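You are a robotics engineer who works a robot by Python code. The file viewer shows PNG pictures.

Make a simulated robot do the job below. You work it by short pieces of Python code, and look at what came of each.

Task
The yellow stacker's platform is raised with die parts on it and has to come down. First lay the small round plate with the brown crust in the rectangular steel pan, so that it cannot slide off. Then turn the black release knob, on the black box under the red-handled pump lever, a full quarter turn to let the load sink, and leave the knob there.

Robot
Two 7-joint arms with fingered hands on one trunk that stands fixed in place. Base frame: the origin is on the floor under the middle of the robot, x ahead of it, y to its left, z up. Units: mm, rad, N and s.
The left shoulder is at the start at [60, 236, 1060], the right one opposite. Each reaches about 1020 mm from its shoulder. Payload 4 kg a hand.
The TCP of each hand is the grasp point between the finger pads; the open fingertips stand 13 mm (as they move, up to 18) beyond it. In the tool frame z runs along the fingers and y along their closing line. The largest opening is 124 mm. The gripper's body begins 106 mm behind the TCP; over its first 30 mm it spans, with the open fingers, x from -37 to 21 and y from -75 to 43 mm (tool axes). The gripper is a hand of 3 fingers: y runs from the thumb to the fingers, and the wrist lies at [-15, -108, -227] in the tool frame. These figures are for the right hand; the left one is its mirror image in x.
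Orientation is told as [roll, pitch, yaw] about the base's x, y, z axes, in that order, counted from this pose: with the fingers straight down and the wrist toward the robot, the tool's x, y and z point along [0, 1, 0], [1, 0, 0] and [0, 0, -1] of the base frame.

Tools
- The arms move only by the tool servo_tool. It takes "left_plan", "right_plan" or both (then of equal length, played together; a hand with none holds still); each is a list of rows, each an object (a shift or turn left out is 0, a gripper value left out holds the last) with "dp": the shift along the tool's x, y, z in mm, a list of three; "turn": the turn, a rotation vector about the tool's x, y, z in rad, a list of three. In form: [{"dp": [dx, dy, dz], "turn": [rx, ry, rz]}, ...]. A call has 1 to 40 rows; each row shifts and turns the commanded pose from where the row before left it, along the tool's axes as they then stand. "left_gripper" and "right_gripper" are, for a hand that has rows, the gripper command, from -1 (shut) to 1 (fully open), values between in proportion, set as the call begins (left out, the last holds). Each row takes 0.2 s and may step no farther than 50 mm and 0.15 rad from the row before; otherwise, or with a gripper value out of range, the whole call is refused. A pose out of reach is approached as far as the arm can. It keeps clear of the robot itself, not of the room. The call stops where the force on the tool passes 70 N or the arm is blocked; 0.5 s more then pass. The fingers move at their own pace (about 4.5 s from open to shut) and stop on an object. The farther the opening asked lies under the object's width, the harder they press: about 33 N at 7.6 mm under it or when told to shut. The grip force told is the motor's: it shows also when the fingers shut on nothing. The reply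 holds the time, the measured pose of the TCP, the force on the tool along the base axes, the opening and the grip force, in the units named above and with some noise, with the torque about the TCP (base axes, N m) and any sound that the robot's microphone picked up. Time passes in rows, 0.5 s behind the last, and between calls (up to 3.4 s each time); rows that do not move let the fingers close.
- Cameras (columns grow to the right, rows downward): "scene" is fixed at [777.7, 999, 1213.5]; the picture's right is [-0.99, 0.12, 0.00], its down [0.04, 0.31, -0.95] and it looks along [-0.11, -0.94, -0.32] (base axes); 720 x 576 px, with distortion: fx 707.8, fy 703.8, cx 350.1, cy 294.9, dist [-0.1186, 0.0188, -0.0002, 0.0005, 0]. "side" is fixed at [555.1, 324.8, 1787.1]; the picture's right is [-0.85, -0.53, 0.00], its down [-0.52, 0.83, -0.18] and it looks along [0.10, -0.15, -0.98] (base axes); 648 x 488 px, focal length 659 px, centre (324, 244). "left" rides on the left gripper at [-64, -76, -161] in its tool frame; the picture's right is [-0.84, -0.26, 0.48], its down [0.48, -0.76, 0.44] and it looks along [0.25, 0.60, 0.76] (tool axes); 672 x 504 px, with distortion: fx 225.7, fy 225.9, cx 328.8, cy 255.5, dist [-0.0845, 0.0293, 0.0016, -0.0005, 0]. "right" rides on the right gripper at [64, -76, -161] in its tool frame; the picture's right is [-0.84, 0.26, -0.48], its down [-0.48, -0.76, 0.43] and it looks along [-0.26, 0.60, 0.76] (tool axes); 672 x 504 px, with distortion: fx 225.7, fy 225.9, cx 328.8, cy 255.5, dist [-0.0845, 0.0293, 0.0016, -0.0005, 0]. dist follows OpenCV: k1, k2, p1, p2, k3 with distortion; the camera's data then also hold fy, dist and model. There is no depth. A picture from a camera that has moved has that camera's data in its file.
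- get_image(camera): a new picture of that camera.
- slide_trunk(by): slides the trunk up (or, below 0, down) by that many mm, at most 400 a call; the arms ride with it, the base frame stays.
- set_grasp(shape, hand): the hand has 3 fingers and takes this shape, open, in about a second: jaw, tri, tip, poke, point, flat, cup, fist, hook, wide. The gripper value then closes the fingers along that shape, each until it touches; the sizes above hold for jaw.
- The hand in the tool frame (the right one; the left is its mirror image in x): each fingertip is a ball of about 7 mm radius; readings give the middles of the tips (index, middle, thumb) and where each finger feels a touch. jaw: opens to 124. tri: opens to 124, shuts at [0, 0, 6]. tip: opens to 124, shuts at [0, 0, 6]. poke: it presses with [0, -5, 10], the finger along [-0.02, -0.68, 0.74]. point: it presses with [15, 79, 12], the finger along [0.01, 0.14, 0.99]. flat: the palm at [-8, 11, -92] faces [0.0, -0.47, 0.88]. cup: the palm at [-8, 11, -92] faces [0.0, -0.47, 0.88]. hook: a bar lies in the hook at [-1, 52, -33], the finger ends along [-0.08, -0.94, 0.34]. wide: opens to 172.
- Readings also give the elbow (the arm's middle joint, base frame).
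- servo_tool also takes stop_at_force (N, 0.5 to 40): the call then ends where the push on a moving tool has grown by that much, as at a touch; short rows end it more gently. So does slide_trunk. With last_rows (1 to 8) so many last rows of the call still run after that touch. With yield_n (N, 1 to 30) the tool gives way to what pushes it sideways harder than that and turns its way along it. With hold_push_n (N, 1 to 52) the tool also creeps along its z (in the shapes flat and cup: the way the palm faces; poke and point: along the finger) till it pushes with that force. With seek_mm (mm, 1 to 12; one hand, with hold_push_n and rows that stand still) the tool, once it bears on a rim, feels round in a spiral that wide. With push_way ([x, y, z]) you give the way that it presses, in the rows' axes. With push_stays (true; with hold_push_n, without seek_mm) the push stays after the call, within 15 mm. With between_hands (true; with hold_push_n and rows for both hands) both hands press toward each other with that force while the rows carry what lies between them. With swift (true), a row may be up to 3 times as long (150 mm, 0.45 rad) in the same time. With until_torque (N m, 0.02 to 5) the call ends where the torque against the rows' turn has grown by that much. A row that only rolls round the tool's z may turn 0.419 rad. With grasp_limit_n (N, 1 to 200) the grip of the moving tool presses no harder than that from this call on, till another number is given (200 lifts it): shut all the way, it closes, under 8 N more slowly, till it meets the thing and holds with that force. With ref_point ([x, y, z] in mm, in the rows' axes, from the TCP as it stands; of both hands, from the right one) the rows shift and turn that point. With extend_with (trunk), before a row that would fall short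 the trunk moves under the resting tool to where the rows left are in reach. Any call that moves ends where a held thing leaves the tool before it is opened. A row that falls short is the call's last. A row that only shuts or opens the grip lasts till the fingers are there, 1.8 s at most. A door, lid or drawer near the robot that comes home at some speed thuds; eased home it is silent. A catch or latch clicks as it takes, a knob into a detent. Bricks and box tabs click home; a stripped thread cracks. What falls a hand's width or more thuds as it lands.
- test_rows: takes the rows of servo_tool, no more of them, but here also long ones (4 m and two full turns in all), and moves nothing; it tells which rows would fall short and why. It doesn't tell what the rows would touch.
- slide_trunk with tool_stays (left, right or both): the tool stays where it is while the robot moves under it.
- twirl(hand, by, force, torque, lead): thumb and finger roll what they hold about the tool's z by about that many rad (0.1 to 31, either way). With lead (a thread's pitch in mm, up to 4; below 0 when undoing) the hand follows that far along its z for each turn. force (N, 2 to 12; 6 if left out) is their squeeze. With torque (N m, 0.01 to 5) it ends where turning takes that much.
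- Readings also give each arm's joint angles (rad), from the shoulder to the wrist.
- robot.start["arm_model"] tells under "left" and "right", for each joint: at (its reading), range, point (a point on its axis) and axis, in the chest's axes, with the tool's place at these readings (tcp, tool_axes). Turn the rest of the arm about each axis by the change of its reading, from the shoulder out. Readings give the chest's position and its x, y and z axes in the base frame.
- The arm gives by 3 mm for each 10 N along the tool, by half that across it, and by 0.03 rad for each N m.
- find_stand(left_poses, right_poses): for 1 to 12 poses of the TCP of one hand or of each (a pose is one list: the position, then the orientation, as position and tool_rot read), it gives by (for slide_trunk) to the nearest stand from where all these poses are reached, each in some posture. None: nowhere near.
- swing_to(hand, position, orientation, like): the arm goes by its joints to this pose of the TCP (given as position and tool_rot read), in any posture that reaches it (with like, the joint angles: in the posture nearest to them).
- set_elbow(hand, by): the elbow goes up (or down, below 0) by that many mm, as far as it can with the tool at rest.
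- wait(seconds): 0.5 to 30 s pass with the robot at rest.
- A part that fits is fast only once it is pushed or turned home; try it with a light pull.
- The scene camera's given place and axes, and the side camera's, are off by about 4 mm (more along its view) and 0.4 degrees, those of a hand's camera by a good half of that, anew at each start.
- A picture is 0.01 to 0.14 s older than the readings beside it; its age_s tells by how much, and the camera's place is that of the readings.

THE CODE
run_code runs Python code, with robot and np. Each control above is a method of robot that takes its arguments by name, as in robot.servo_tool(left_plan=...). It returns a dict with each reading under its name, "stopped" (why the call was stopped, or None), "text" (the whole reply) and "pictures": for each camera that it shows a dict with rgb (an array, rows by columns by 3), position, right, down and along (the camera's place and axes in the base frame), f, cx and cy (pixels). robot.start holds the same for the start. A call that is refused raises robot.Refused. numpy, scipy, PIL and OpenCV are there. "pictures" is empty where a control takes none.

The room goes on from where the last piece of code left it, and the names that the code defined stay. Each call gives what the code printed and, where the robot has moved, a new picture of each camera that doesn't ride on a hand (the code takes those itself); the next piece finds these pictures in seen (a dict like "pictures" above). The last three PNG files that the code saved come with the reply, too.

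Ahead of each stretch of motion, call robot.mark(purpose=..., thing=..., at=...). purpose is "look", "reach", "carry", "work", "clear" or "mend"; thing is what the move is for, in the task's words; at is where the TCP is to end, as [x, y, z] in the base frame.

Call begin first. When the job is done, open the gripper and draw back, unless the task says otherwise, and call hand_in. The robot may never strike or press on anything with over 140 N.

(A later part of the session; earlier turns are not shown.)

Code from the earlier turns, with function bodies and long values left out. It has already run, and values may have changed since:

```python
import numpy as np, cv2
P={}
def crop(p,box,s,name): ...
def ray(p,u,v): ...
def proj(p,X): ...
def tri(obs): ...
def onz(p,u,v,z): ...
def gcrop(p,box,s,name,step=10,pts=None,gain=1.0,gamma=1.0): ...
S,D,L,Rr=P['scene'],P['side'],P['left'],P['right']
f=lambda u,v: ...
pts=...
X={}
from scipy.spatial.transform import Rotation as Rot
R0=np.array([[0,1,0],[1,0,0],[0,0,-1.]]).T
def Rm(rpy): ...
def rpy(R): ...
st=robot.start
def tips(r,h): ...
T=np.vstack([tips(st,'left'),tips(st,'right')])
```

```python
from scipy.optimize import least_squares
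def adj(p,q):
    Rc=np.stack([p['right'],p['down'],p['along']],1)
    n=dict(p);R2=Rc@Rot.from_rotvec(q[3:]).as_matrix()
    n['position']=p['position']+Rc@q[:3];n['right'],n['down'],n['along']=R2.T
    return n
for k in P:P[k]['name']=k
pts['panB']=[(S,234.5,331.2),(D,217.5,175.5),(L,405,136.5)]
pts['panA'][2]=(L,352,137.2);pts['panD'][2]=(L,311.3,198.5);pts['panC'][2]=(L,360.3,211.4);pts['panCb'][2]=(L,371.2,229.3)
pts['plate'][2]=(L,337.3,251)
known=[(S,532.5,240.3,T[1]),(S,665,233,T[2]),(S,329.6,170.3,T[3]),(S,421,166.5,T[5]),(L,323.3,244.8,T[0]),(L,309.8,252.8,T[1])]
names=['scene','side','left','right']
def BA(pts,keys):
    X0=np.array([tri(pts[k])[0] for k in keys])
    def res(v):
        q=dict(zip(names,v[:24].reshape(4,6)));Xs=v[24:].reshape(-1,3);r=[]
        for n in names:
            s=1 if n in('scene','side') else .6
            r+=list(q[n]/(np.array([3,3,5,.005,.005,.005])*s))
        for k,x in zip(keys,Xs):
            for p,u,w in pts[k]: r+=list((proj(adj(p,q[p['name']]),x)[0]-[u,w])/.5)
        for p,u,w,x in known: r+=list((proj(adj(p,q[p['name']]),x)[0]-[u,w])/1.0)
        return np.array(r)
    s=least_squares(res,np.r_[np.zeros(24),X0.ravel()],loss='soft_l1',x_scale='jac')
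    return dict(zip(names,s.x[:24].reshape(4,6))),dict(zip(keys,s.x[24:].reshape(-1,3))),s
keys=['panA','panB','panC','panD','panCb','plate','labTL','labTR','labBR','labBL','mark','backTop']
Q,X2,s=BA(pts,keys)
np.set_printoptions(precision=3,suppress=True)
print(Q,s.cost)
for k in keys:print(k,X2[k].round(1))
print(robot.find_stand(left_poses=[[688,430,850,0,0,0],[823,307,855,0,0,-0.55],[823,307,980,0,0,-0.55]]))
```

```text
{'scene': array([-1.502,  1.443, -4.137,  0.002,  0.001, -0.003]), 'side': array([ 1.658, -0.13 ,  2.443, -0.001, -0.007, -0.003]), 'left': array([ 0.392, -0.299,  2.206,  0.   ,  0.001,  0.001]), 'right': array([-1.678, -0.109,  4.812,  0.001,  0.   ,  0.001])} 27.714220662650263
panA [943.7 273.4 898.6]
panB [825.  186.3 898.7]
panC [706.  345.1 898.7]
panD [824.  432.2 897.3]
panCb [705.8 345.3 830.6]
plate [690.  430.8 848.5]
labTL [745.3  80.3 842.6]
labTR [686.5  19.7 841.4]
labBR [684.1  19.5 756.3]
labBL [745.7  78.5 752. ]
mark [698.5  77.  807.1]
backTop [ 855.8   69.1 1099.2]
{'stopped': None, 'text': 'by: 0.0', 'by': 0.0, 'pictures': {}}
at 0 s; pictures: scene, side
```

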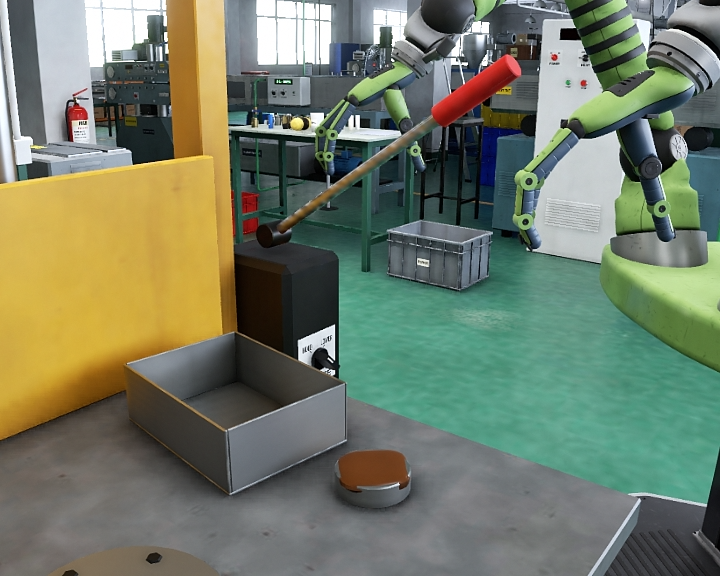

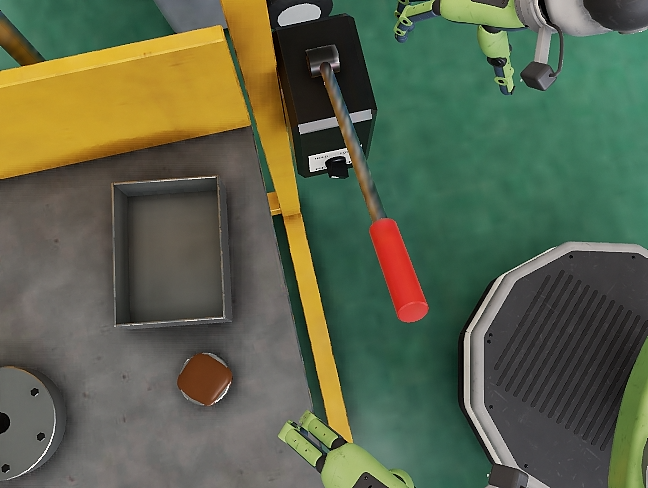

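```python
AM=st['arm_model']
def fk(h,q,chest):
    m=AM[h];R=np.eye(3);t=np.zeros(3);J=[];A=[]
    for i in range(7):
        p=np.array(m['point'][i]);a=np.array(m['axis'][i]);a=a/np.linalg.norm(a)
        J.append(R@p+t);A.append(R@a)
        Ri=Rot.from_rotvec(a*(q[i]-m['at'][i])).as_matrix()
        t=t+R@(p-Ri@p);R=R@Ri
    return R@np.array(m['tcp'])+t+chest,R@np.array(m['tool_axes']).T,np.array(J)+chest,np.array(A)
def ik(h,q,p,R,chest):
    q=np.array(q,float);rg=np.array(AM[h]['range'])
    for it in range(60):
        x,Rx,J,A=fk(h,q,chest)
        e=np.r_[(p-x)/300,Rot.from_matrix(R@Rx.T).as_rotvec()]
        if np.linalg.norm(e)<1e-4:break
        Jm=np.vstack([np.cross(A,x-J).T/300,A.T])
        dq=Jm.T@np.linalg.solve(Jm@Jm.T+1e-3*np.eye(6),e)
        q=np.clip(q+dq*min(1,.2/np.abs(dq).max()),rg[:,0],rg[:,1])
    return q,np.linalg.norm(e)
def segd(a,b,c,d):
    s=np.linspace(0,1,30)[:,None]
    return np.linalg.norm((a+(b-a)*s)[:,None]-(c+(d-c)*s)[None],axis=2).min()
lev=(X['pivot'],X['handleTop'])
from scipy.interpolate import CubicSpline, PchipInterpolator
from scipy.spatial.transform import Slerp
def path(wps,step=35,rstep=0.11,ease=True):
    ps=np.array([w[0] for w in wps],float);Rs=Rot.from_matrix(np.array([w[1] for w in wps]))
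    d=[max(np.linalg.norm(ps[i+1]-ps[i])/step,(Rs[i+1]*Rs[i].inv()).magnitude()/rstep,1e-3) for i in range(len(ps)-1)]
    s=np.r_[0,np.cumsum(d)];n=int(np.ceil(s[-1]*(1.15 if ease else 1)))
    u=np.arange(1,n+1)/n
    if ease:u=0.55*u+0.45*(1-np.cos(np.pi*u))/2
    u=np.clip(u*s[-1],0,s[-1])
    return list(zip(PchipInterpolator(s,ps)(u),Slerp(s,Rs)(u).as_matrix()))
def rows(p,R,poses):
    o=[]
    for p2,R2 in poses:
        o.append({'dp':[float(x) for x in R.T@(p2-p)],'turn':[float(x) for x in Rot.from_matrix(R.T@R2).as_rotvec()]});p,R=p2,R2
    return o
def pose(r,h):return np.array(r[h+'_position'],float),Rm(r[h+'_tool_rot'])
def sim(h,q,poses,chest,every=3):
    for i,(p,R) in enumerate(poses):
        q,e=ik(h,q,p,R,chest);x,Rx,J,A=fk(h,q,chest)
        cam=p+R@np.array([-64 if h=='left' else 64,-76,-161])
        if i%every==0 or i==len(poses)-1:print(i,p.round(),q.round(2),round(e,3),'elb',J[3].round(),'wr',J[5].round(),'lev: fore %d up %d hand %d cam %d'%(segd(J[4],J[5],*lev),segd(J[1],J[3],*lev),segd(J[5],p,*lev),segd(cam,cam,*lev)))
    return q
chest=np.array(st['chest position'])
pL,RL=pose(st,'left')
Rg=Rm([0,0,0]);Rp=Rm([0,0,-.6])
w=[(pL,RL),([675,428,950],Rg),([690,431,850],Rg),([695,426,950],Rg),([825,309,960],Rp),([825,309,855],Rp)]
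ps=path(w);q=sim('left',st['left_joint angles'],ps,chest)
print(robot.test_rows(left_plan=rows(pL,RL,ps))['text'])
zk=np.array([.715,-.699,0]);tk=np.array([.699,.715,0]);up=np.array([0,0,1.])
def Rk(a,zk=zk):
    zk=zk/np.linalg.norm(zk);tk=np.cross(up,zk)
    y=np.cos(a)*tk+np.sin(a)*up
    return np.stack([np.cross(y,zk),y,zk],1)
K=np.array([696,69,799.])
pR,RR=pose(st,'right')
w=[(pR,RR),(K-70*zk,Rk(-np.pi/4)),(K,Rk(-np.pi/4)),(K,Rk(np.pi/4))]
ps=path(w);print('right');sim('right',st['right_joint angles'],ps,chest)
print(robot.test_rows(right_plan=rows(pR,RR,ps))['text'])
w=[([825,309,855],Rp),([815,309,960],Rp),([640,200,900],Rk(-np.pi/4)),(K-70*zk,Rk(-np.pi/4)),(K,Rk(-np.pi/4)),(K,Rk(np.pi/4))]
ps=path(w);print('left');sim('left',q,ps,chest)
```

```text
0 [ 494.  396. 1061.] [ 0.28 -0.13  0.02  2.15 -0.26  0.42 -0.18] 0.0 elb [  47.  368. 1437.] wr [ 387.  411. 1288.] lev: fore 223 up 460 hand 179 cam 130
3 [ 574.  410. 1039.] [ 0.29  0.08  0.03  1.96 -0.29  0.4  -0.15] 0.0 elb [ 130.  388. 1423.] wr [ 467.  425. 1266.] lev: fore 194 up 424 hand 177 cam 103
6 [648. 423. 992.] [ 0.29  0.31  0.02  1.78 -0.31  0.35 -0.14] 0.0 elb [ 210.  403. 1390.] wr [ 540.  438. 1219.] lev: fore 193 up 373 hand 195 cam 141
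9 [683. 430. 907.] [ 0.32  0.49 -0.    1.72 -0.32  0.22 -0.15] 0.0 elb [ 271.  415. 1348.] wr [ 575.  445. 1134.] lev: fore 198 up 323 hand 223 cam 200
12 [692. 430. 895.] [ 0.32  0.53 -0.    1.69 -0.32  0.21 -0.15] 0.0 elb [ 282.  416. 1339.] wr [ 585.  445. 1122.] lev: fore 198 up 312 hand 231 cam 209
15 [724. 400. 955.] [ 0.38  0.53  0.18  1.54 -0.28  0.42 -0.33] 0.0 elb [ 281.  422. 1336.] wr [ 621.  433. 1182.] lev: fore 192 up 315 hand 219 cam 177
18 [813. 320. 960.] [ 0.33  0.81  0.35  1.12 -0.28  0.69 -0.57] 0.0 elb [ 360.  403. 1264.] wr [ 725.  383. 1186.] lev: fore 165 up 227 hand 247 cam 181
21 [825. 309. 934.] [ 0.35  0.9   0.41  1.03 -0.28  0.75 -0.7 ] 0.0 elb [ 379.  403. 1233.] wr [ 745.  382. 1161.] lev: fore 165 up 209 hand 260 cam 191
24 [825. 309. 855.] [ 0.39  0.98  0.4   1.08 -0.29  0.63 -0.74] 0.0 elb [ 391.  411. 1199.] wr [ 745.  382. 1082.] lev: fore 176 up 207 hand 270 cam 213
every row is in reach
left fingertips at the last pose, as now bent (base frame): [[877.0, 263.0, 852.0], [887.0, 277.0, 852.0], [768.0, 347.0, 854.0]]
right
0 [ 616.  -43. 1051.] [-0.44  0.43  0.08  1.83 -1.06  0.72  1.12] 0.0 elb [ 240. -272. 1415.] wr [ 509.  -51. 1279.] lev: fore 272 up 608 hand 134 cam 166
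3 [ 616.   -2. 1007.] [-0.53  0.57  0.07  1.79 -1.18  0.77  1.14] 0.0 elb [ 272. -224. 1398.] wr [ 509.   14. 1234.] lev: fore 197 up 557 hand 109 cam 106
6 [617.  39. 959.] [-0.62  0.74  0.05  1.72 -1.29  0.84  1.1 ] 0.0 elb [ 301. -165. 1370.] wr [ 505.   83. 1179.] lev: fore 124 up 486 hand 101 cam 96
9 [619.  73. 910.] [-0.69  0.92  0.03  1.63 -1.37  0.92  1.  ] 0.0 elb [ 321. -103. 1331.] wr [ 497.  147. 1117.] lev: fore 94 up 413 hand 94 cam 154
12 [622.  98. 865.] [-0.76  1.1   0.    1.54 -1.45  0.99  0.84] 0.0 elb [ 330.  -46. 1286.] wr [ 484.  198. 1049.] lev: fore 129 up 351 hand 140 cam 226
15 [628. 112. 829.] [-0.81  1.25 -0.03  1.47 -1.53  1.04  0.66] 0.0 elb [ 328.   -2. 1241.] wr [468. 230. 983.] lev: fore 164 up 308 hand 208 cam 286
18 [636. 117. 806.] [-0.86  1.36 -0.09  1.44 -1.63  1.06  0.47] 0.0 elb [ 322.   29. 1205.] wr [451. 239. 925.] lev: fore 193 up 288 hand 242 cam 326
21 [648. 116. 799.] [-0.89  1.42 -0.15  1.46 -1.74  1.05  0.3 ] 0.0 elb [ 315.   45. 1186.] wr [441. 228. 886.] lev: fore 212 up 282 hand 243 cam 338
24 [696.  69. 799.] [-0.83  1.4  -0.24  1.51 -1.93  1.    0.56] 0.0 elb [ 335.   25. 1186.] wr [479. 172. 874.] lev: fore 205 up 281 hand 206 cam 315
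27 [696.  69. 799.] [-0.85  1.45 -0.27  1.55 -2.11  1.15  1.  ] 0.0 elb [ 332.   35. 1171.] wr [465. 157. 844.] lev: fore 219 up 278 hand 206 cam 339
30 [696.  69. 799.] [-0.85  1.51 -0.28  1.54 -2.19  1.34  1.32] 0.0 elb [ 333.   43. 1147.] wr [459. 150. 812.] lev: fore 230 up 274 hand 206 cam 356
33 [696.  69. 799.] [-0.83  1.58 -0.29  1.48 -2.21  1.51  1.56] 0.0 elb [ 336.   47. 1119.] wr [459. 151. 782.] lev: fore 242 up 274 hand 206 cam 367
36 [696.  69. 799.] [-0.81  1.65 -0.28  1.4  -2.2   1.65  1.74] 0.0 elb [ 339.   48. 1092.] wr [464. 156. 757.] lev: fore 252 up 278 hand 206 cam 374
39 [696.  69. 799.] [-0.79  1.7  -0.28  1.32 -2.18  1.76  1.88] 0.0 elb [ 342.   47. 1069.] wr [471. 163. 738.] lev: fore 261 up 283 hand 206 cam 376
40 [696.  69. 799.] [-0.78  1.72 -0.27  1.29 -2.17  1.78  1.91] 0.0 elb [ 342.   47. 1063.] wr [473. 165. 734.] lev: fore 264 up 285 hand 206 cam 377
Traceback (most recent call last):
  File "code7", line 62, in <module>
    print(robot.test_rows(right_plan=rows(pR,RR,ps))['text'])
          ~~~~~~~~~~~~~~~^^^^^^^^^^^^^^^^^^^^^^^^^^^
Refused: the rows must be a list of 1 to 40 entries
at 0 s; pictures: scene, side
```

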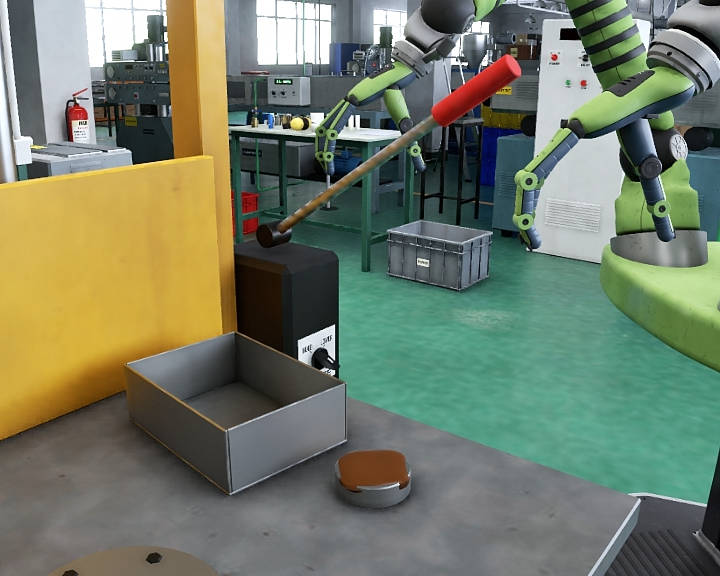

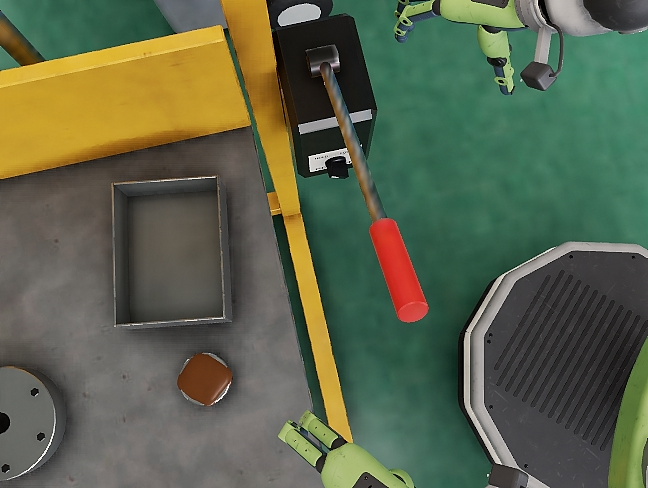

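```python
cmd={'left':pose(st,'left'),'right':pose(st,'right')}
def show(r,h):
    print('stopped',r['stopped'],'t',r.get('t'))
    for l in r['text'].split('\n'):
        if not l.startswith('right' if h=='left' else 'left'):print(l)
def go(h,wps,grip=None,step=35,rstep=.11,ease=True,**kw):
    global last
    ps=path([cmd[h]]+[(np.array(p,float),R) for p,R in wps],step,rstep,ease)
    a={h+'_plan':rows(*cmd[h],ps)}
    if grip is not None:a[h+'_gripper']=grip
    r=robot.servo_tool(**a,**kw)
    cmd[h]=ps[-1] if r['stopped'] is None else pose(r,h)
    last=r;show(r,h);return r
def pic(c):
    p=robot.get_image(camera=c)['pictures'][c];p['name']=c;return p
robot.mark(purpose='reach',thing='small round plate with the brown crust',at=[690,431,851])
r=go('left',[([620,425,1010],Rg),([689,431,895],Rg)],grip=.62)
L2=pic('left');S2=pic('scene')
th=np.linspace(0,2*np.pi,25)[:-1]
def circ(c,rad):return np.array(c)+rad*np.stack([np.cos(th),np.sin(th),0*th],1)
pp=np.vstack([circ([690,431,849],37.5),circ([690,431,828],37.5),tips(r,'left')])
gcrop(adj(L2,Q['left']),(270,220,450,430),5,'a.png',20,pts=pp)
gcrop(adj(S2,Q['scene']),(290,380,460,520),6,'b.png',10,pts=pp)
```

```text
stopped None t 3.4
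t: 3.4
left_position: [689.5, 430.5, 897.3]
left_tool_rot: [-0.003, 0.002, 0.0]
left_force: [0.0, -1.0, 0.1]
left_wrist_torque: [0.01, -0.03, -0.03]
left_opening: 99.6
left_grasp_force: 0.1
left_shape: jaw
left_fingertips: [[-8.4, 57.3, 5.1], [9.1, 56.8, 4.6], [0.3, -58.3, 4.0]]
left_joint angles: [0.309, 0.511, -0.021, 1.71, -0.286, 0.209, -0.183]
left_elbow: [280.3, 413.0, 1343.8]
left joints allow a turn about the tool's z of: [2.269, -3.142]
trunk travel left (down, up): [-423.0, 167.0]
chest position: [3.2, 1.1, 1060.2]
chest axes: [[1.0, 0.0, -0.0021], [0.0, 1.0, -0.0008], [0.0021, 0.0008, 1.0]]
at 3 s; pictures: scene, side, a.png, b.png
```

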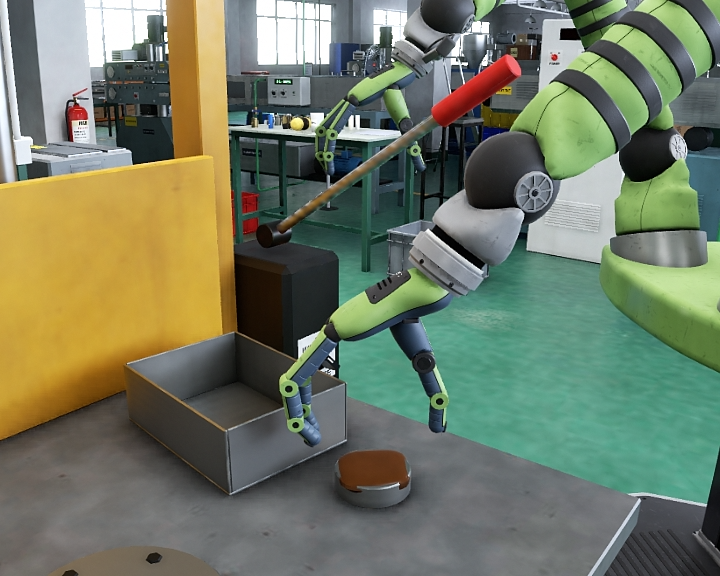

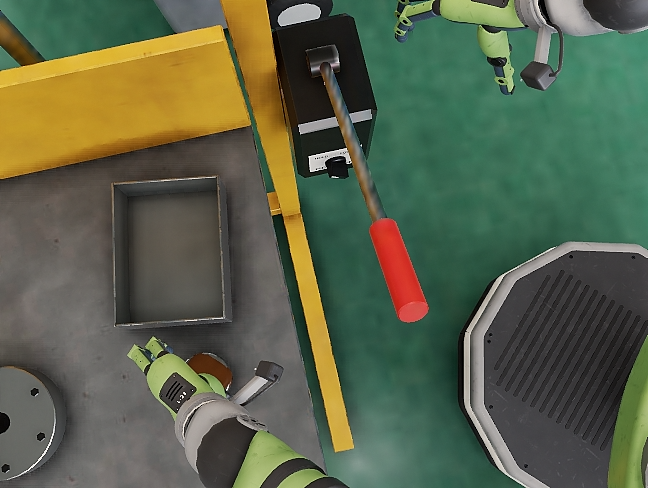

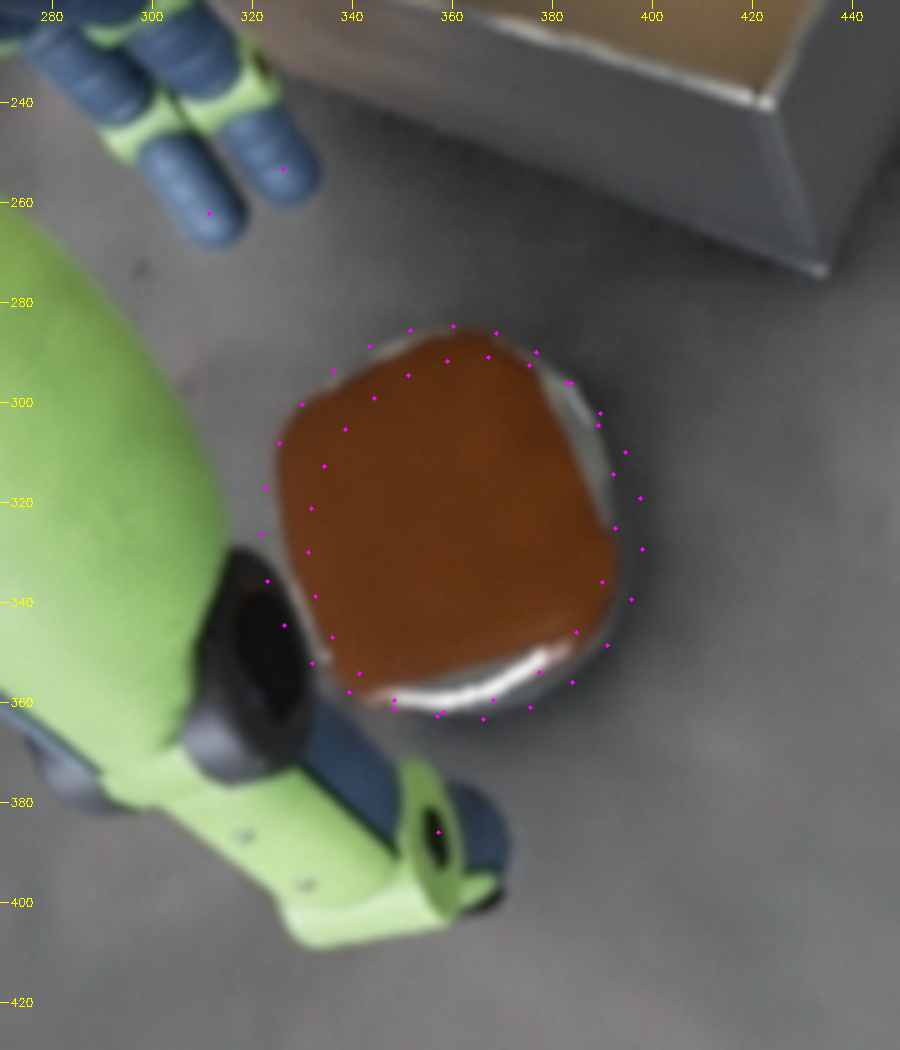

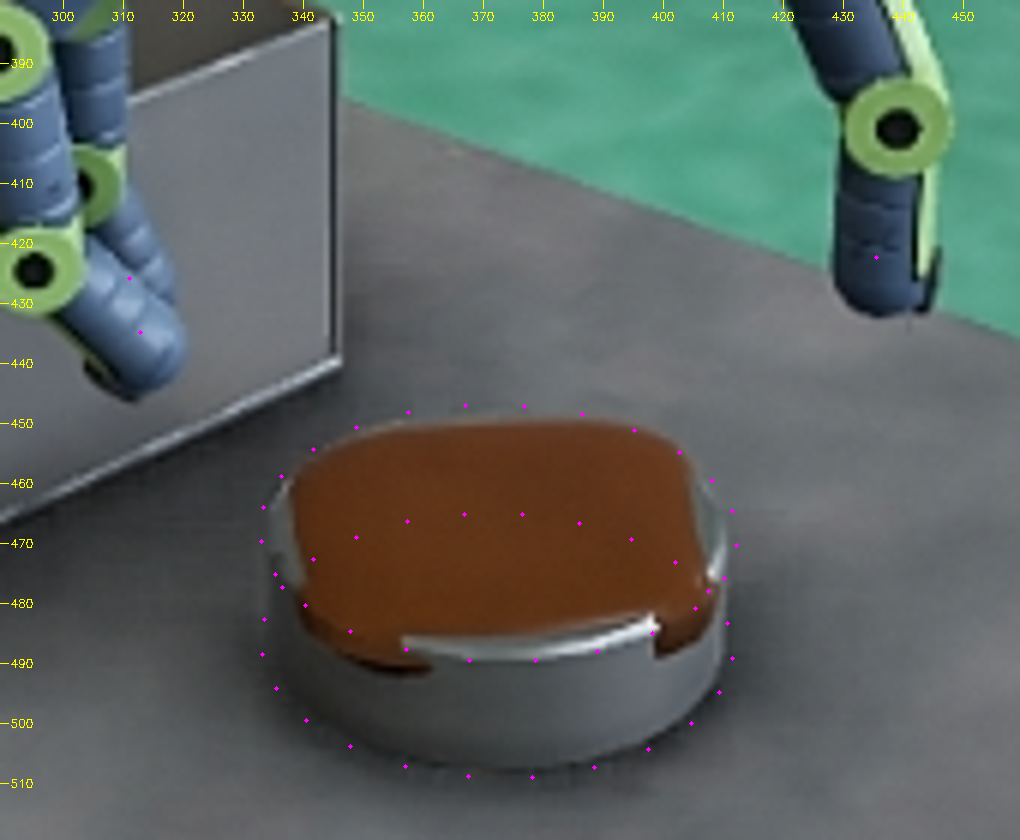

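```python
robot.mark(purpose='reach',thing='small round plate with the brown crust',at=[690,431,845])
r=go('left',[([689.5,431.3,843.5],Rg)],step=14,stop_at_force=6)
if r['stopped'] is None:
    r=robot.servo_tool(left_plan=[{}],left_gripper=-1);show(r,'left')
L3=pic('left');S3=pic('scene')
gcrop(L3,(250,220,450,430),4,'a.png',20)
gcrop(S3,(280,380,470,530),5,'b.png',10)
```

```text
stopped None t 5.9
t: 5.9
left_position: [691.9, 429.9, 843.9]
left_tool_rot: [-0.003, 0.002, 0.0]
left_force: [-0.1, 0.2, -0.4]
left_wrist_torque: [-0.02, 0.0, 0.0]
left_opening: 99.6
left_grasp_force: 0.1
left_shape: jaw
left_fingertips: [[-8.4, 57.3, 5.1], [9.1, 56.8, 4.6], [0.3, -58.3, 4.0]]
left_joint angles: [0.325, 0.597, -0.037, 1.717, -0.291, 0.112, -0.187]
left_elbow: [298.9, 418.2, 1318.1]
left joints allow a turn about the tool's z of: [2.443, -3.316]
trunk travel left (down, up): [-423.0, 167.0]
chest position: [3.4, 1.1, 1060.2]
chest axes: [[1.0, 0.0, -0.0022], [0.0, 1.0, -0.0008], [0.0022, 0.0008, 1.0]]
stopped None t 7.9
t: 7.9
left_position: [690.3, 428.4, 846.1]
left_tool_rot: [-0.001, 0.005, 0.002]
left_force: [0.2, -1.6, 1.9]
left_mean force: [-0.18, 0.02, 0.87]
left_wrist_torque: [0.01, 0.1, 0.07]
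left_opening: 77.0
left_grasp_force: 33.0
left_shape: jaw
left_fingertips: [[-9.6, 37.0, 5.1], [9.3, 39.6, 5.3], [0.5, -47.6, 6.3]]
left_touch: [[-7.2, 33.0, 4.6], [7.7, 35.0, 5.6], [0.5, -34.4, -7.1]]
left_joint angles: [0.319, 0.597, -0.042, 1.717, -0.291, 0.113, -0.183]
left_elbow: [302.7, 418.9, 1320.6]
left joints allow a turn about the tool's z of: [2.443, -3.316]
trunk travel left (down, up): [-423.0, 167.0]
chest position: [3.1, 0.9, 1060.2]
chest axes: [[1.0, 0.0, -0.002], [0.0, 1.0, -0.0006], [0.002, 0.0006, 1.0]]
at 8 s; pictures: scene, side, a.png, b.png
```

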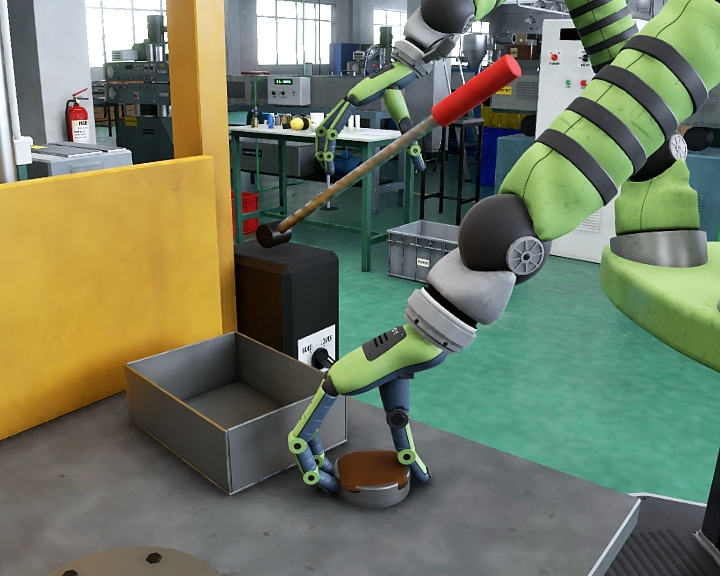

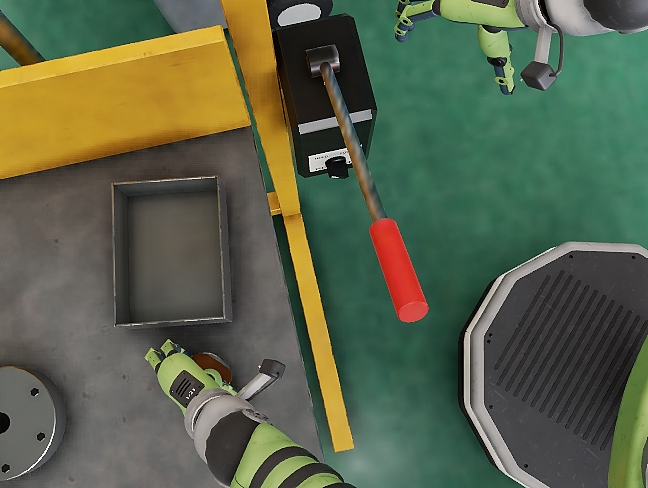

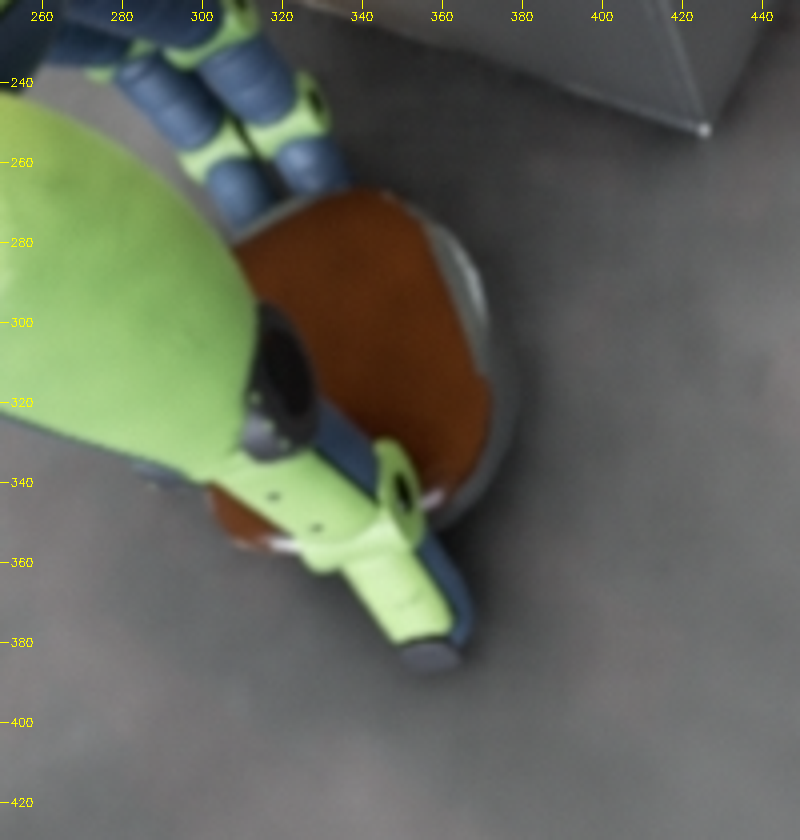

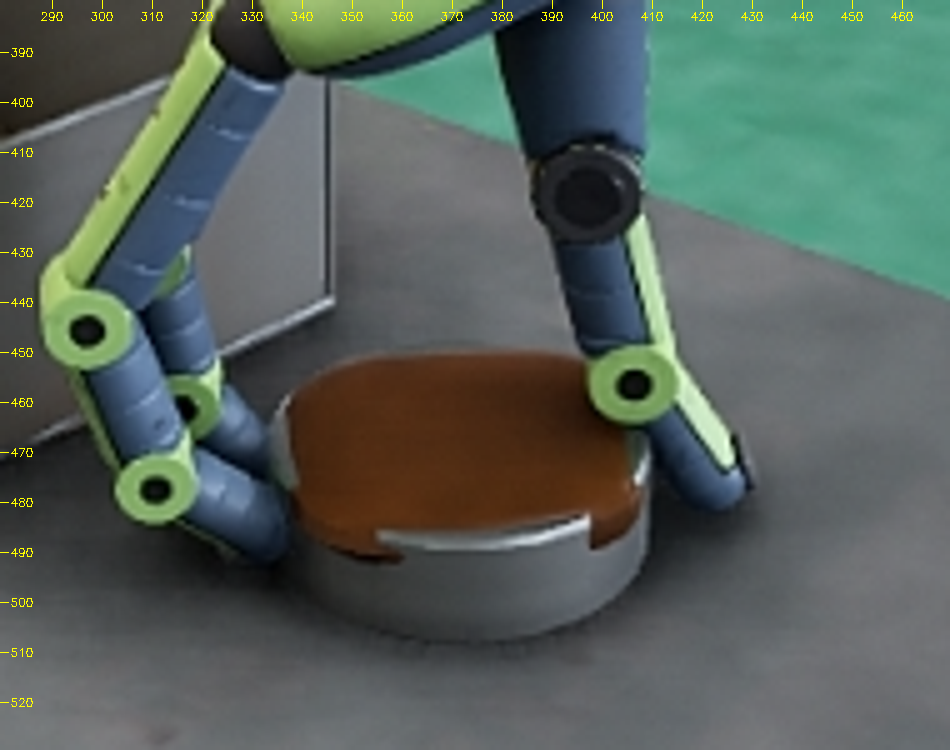

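```python
robot.mark(purpose='carry',thing='small round plate with the brown crust',at=[822,311,849])
r=go('left',[([689,431.3,860],Rg)],step=5)
L4=pic('left');S4=pic('scene')
gcrop(L4,(250,220,450,430),4,'a.png',20)
gcrop(S4,(280,380,470,530),5,'b.png',10)
```

```text
stopped None t 9.3
t: 9.3
left_position: [689.0, 429.9, 865.5]
left_tool_rot: [-0.001, 0.008, 0.002]
left_force: [-2.9, 0.9, 8.6]
left_wrist_torque: [0.0, 0.1, -0.03]
left_opening: 27.5
left_grasp_force: 33.0
left_shape: jaw
left_fingertips: [[-5.9, 8.2, -3.7], [10.5, 19.7, 1.0], [0.0, -8.5, 8.5]]
left_touch: [-, -, [-1.2, -11.0, 14.0]]
left_joint angles: [0.311, 0.562, -0.037, 1.714, -0.288, 0.157, -0.183]
left_elbow: [294.5, 413.7, 1329.4]
left joints allow a turn about the tool's z of: [2.443, -3.316]
trunk travel left (down, up): [-423.0, 167.0]
chest position: [2.8, 0.7, 1060.3]
chest axes: [[1.0, 0.0002, -0.0017], [-0.0002, 1.0, -0.0004], [0.0017, 0.0004, 1.0]]
at 10 s; pictures: scene, side, a.png, b.png
```

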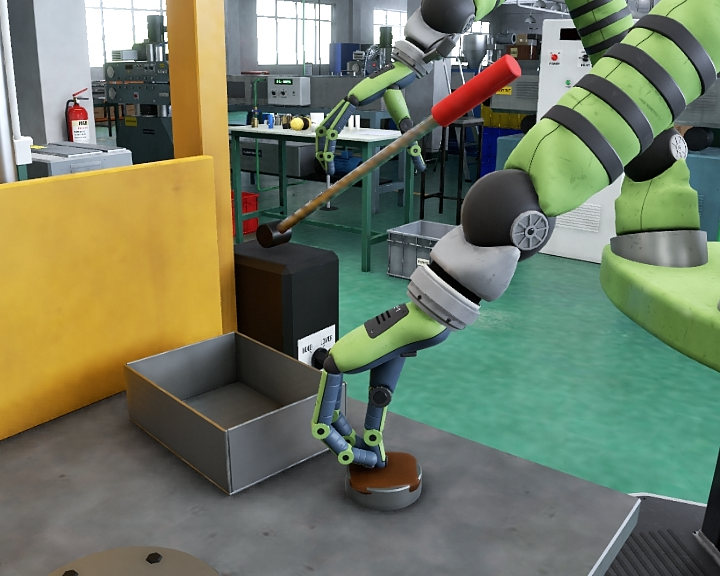

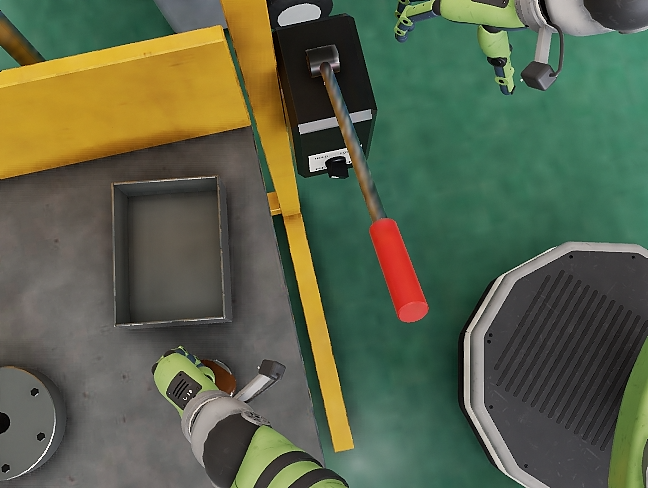

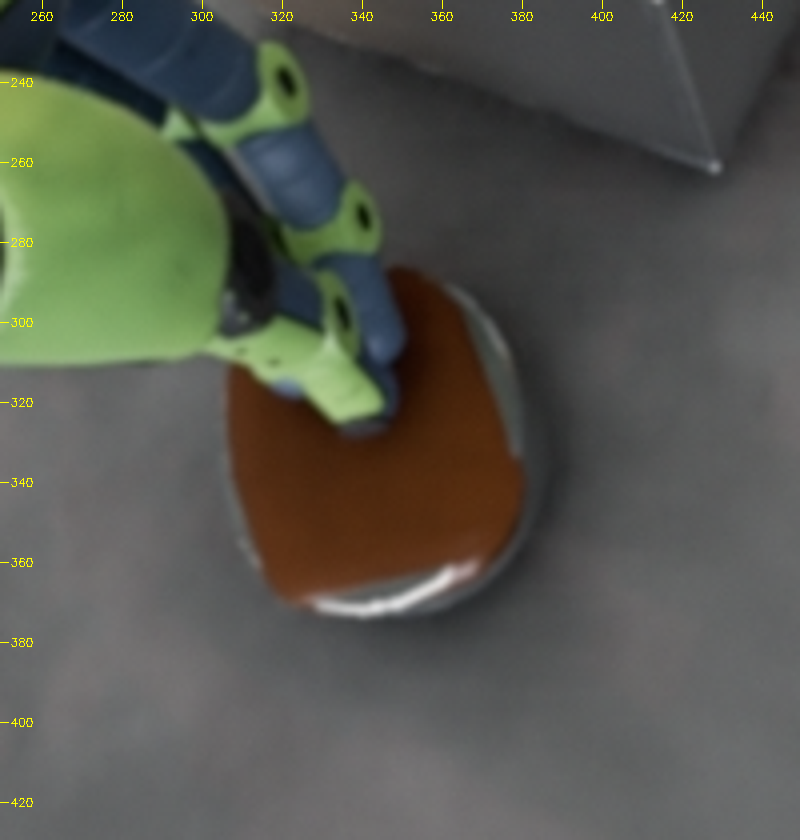

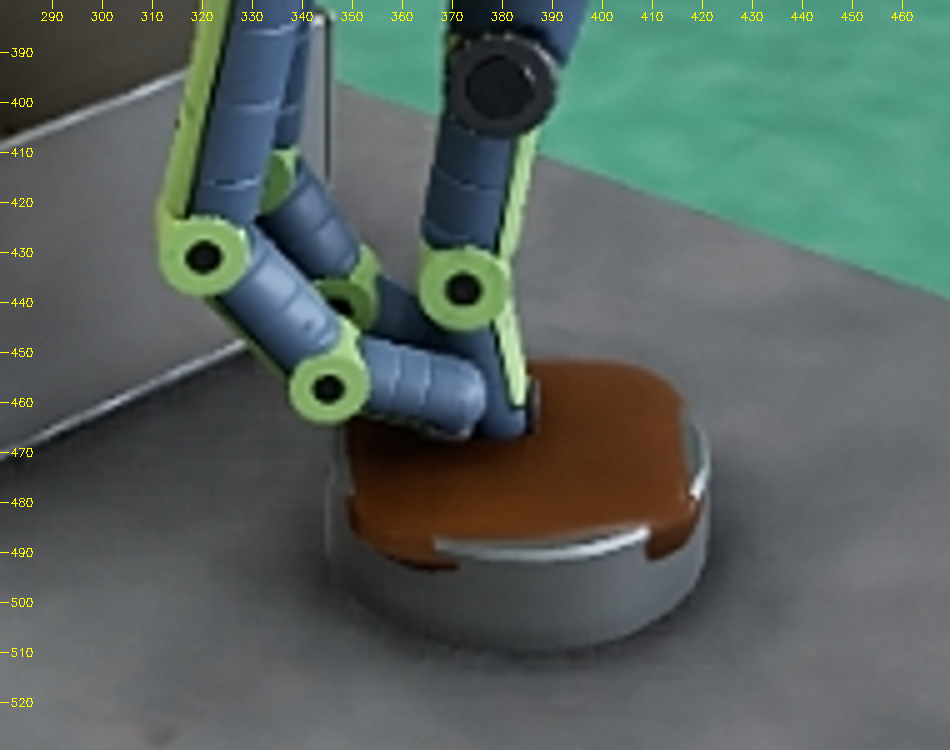

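```python
Rg2=Rm([0,-.04,0])
robot.mark(purpose='mend',thing='small round plate with the brown crust',at=[680,435,875])
p0,R0_=cmd['left']
ps=[(np.array([688,432,873.]),Rg),(np.array([684,434,874.]),Rm([0,-.02,0])),(np.array([680,436,874.]),Rg2)]
r=robot.servo_tool(left_plan=rows(p0,R0_,ps)+[{}]*8,left_gripper=.55);cmd['left']=ps[-1];show(r,'left')
L5=pic('left');S5=pic('scene')
c=[680,435]
pp=np.vstack([circ(c+[848.5],36),circ(c+[828.5],36),tips(r,'left')])
gcrop(adj(L5,Q['left']),(270,220,450,430),5,'a.png',20,pts=pp)
gcrop(adj(S5,Q['scene']),(290,380,470,530),6,'b.png',10,pts=pp)
```

```text
stopped None t 12.1
t: 12.1
left_position: [681.0, 434.5, 875.3]
left_tool_rot: [0.002, -0.04, 0.0]
left_force: [0.0, 1.1, -0.1]
left_mean force: [-0.02, -0.04, -0.16]
left_wrist_torque: [0.03, -0.02, -0.02]
left_opening: 95.3
left_grasp_force: 0.1
left_shape: jaw
left_fingertips: [[-8.2, 53.7, 5.4], [8.6, 55.1, 4.8], [-0.7, -55.7, 4.5]]
left_joint angles: [0.349, 0.517, -0.009, 1.777, -0.291, 0.093, -0.202]
left_elbow: [276.4, 420.5, 1338.4]
left joints allow a turn about the tool's z of: [2.967, -3.491]
trunk travel left (down, up): [-423.0, 167.0]
chest position: [3.2, 1.1, 1060.2]
chest axes: [[1.0, 0.0, -0.0021], [0.0, 1.0, -0.0008], [0.0021, 0.0008, 1.0]]
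at 12 s; pictures: scene, side, a.png, b.png
```

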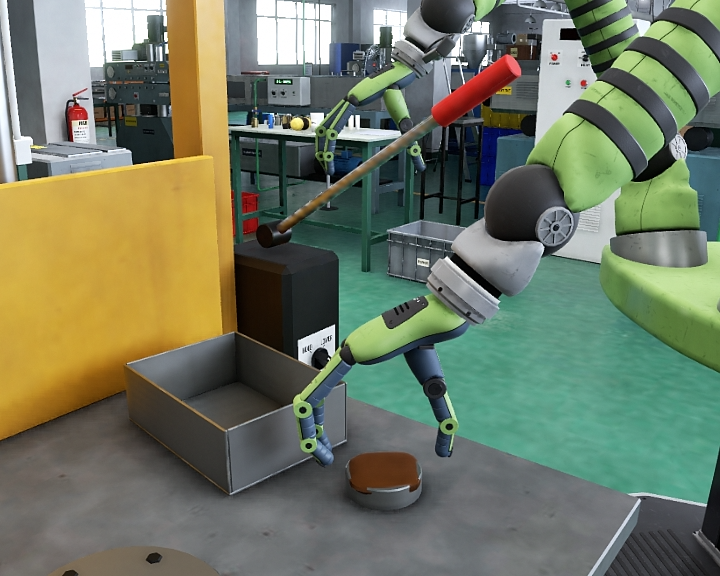

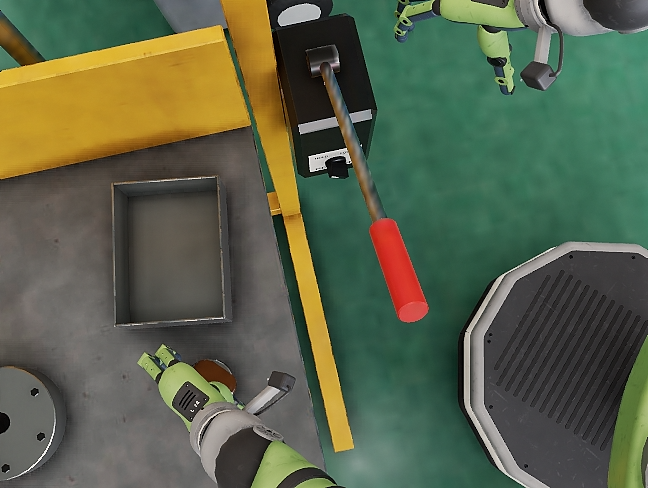

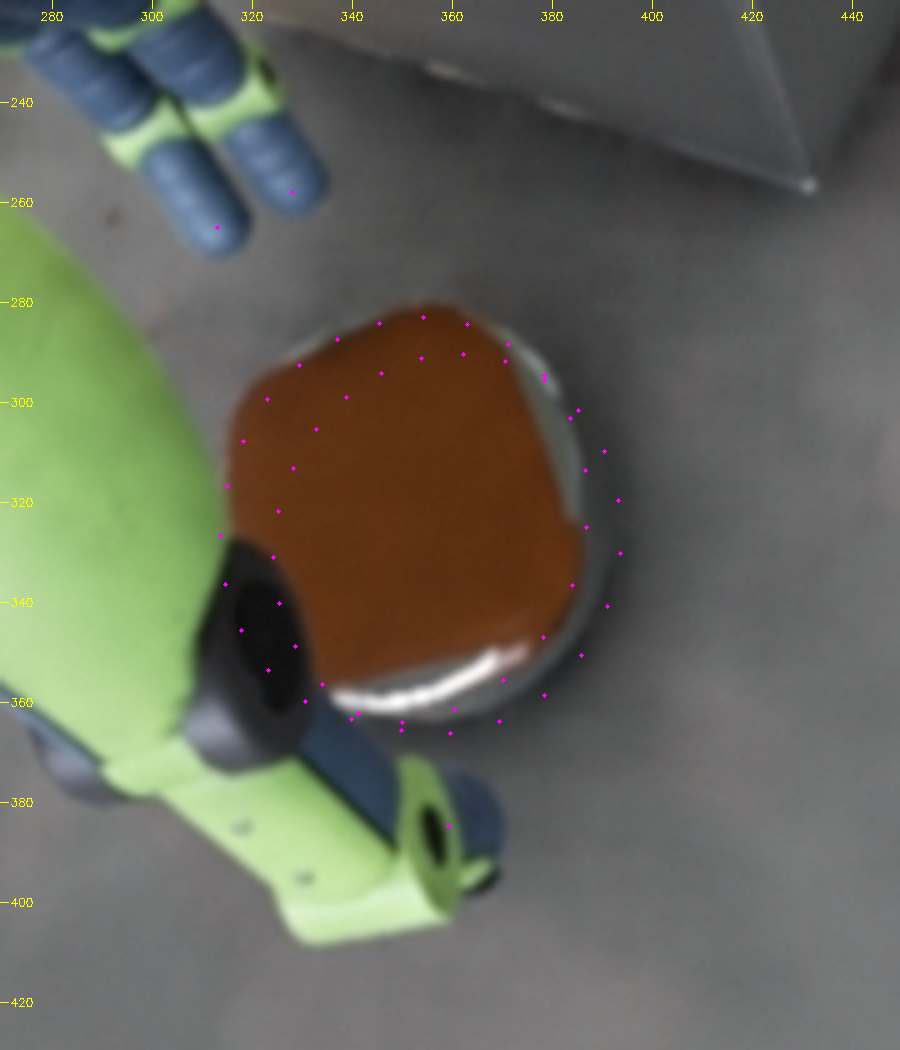

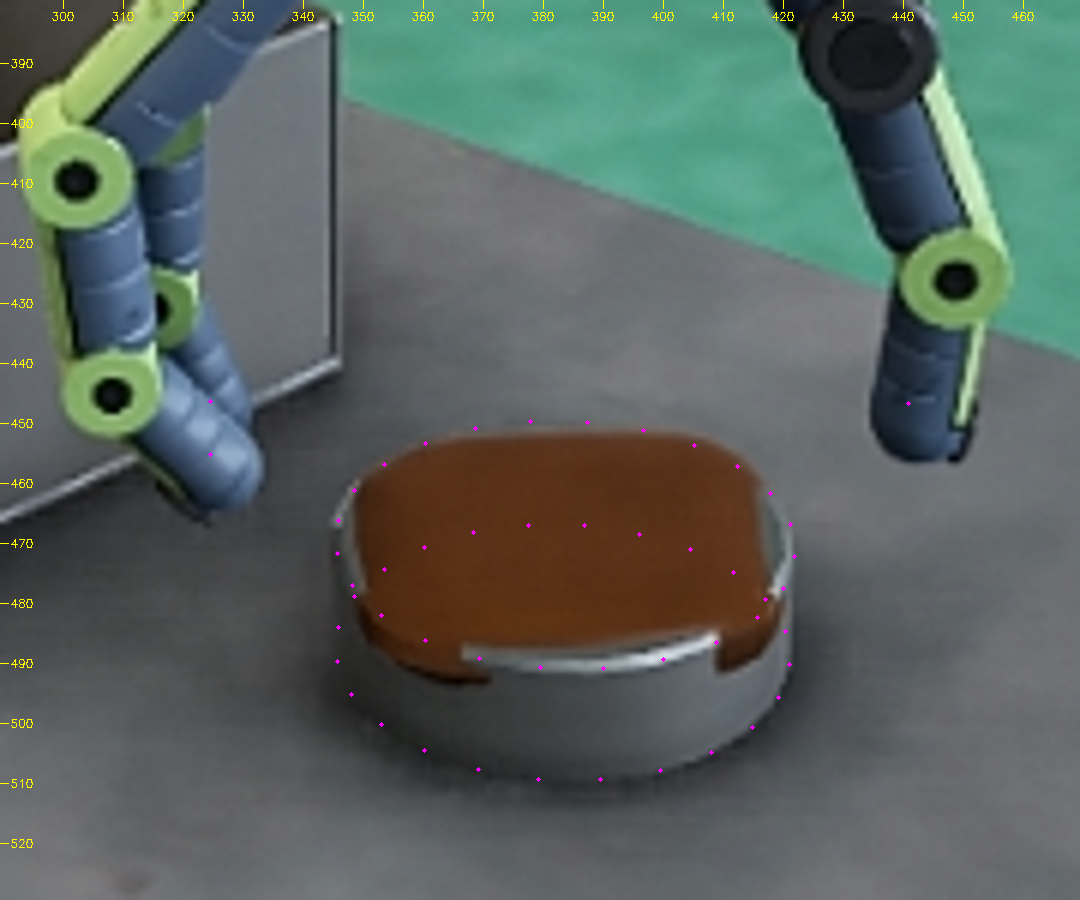

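```python
robot.mark(purpose='mend',thing='small round plate with the brown crust',at=[681,436,846])
r=go('left',[([680,437.5,845],Rg2)],step=10,stop_at_force=4)
r=robot.servo_tool(left_plan=[{}],left_gripper=-1,grasp_limit_n=12);show(r,'left')
L3=pic('left');S3=pic('scene')
gcrop(L3,(250,220,450,430),4,'a.png',20)
gcrop(S3,(280,380,470,530),5,'b.png',10)
```

```text
stopped None t 13.8
t: 13.8
left_position: [679.8, 437.3, 845.2]
left_tool_rot: [0.001, -0.038, 0.0]
left_force: [-1.3, 0.3, 0.1]
left_wrist_torque: [-0.01, 0.02, 0.02]
left_opening: 95.3
left_grasp_force: 0.0
left_shape: jaw
left_fingertips: [[-7.4, 54.7, 5.1], [8.6, 55.1, 4.8], [-0.7, -55.7, 4.5]]
left_joint angles: [0.37, 0.565, -0.009, 1.778, -0.297, 0.038, -0.211]
left_elbow: [287.8, 426.0, 1323.0]
left joints allow a turn about the tool's z of: [3.142, -3.665]
trunk travel left (down, up): [-423.0, 167.0]
chest position: [3.3, 1.2, 1060.2]
chest axes: [[1.0, 0.0, -0.0022], [0.0, 1.0, -0.0008], [0.0022, 0.0008, 1.0]]
stopped None t 15.7
t: 15.7
left_position: [679.6, 437.1, 845.6]
left_tool_rot: [0.002, -0.038, 0.002]
left_force: [-0.2, -1.2, 0.9]
left_mean force: [-0.04, -0.09, 0.7]
left_wrist_torque: [0.0, 0.04, 0.04]
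left_opening: 77.2
left_grasp_force: 12.0
left_shape: jaw
left_fingertips: [[-7.8, 39.4, 4.3], [9.0, 39.2, 5.8], [-0.1, -49.7, 4.7]]
left_touch: [[-7.9, 35.1, 5.1], [8.0, 34.1, 3.8], [-1.1, -34.5, -6.9]]
left_joint angles: [0.367, 0.565, -0.012, 1.78, -0.295, 0.04, -0.209]
left_elbow: [287.8, 426.0, 1323.0]
left joints allow a turn about the tool's z of: [3.142, -3.665]
trunk travel left (down, up): [-423.0, 167.0]
chest position: [3.1, 1.0, 1060.2]
chest axes: [[1.0, 0.0, -0.002], [0.0, 1.0, -0.0007], [0.002, 0.0007, 1.0]]
at 16 s; pictures: scene, side, a.png, b.png
```

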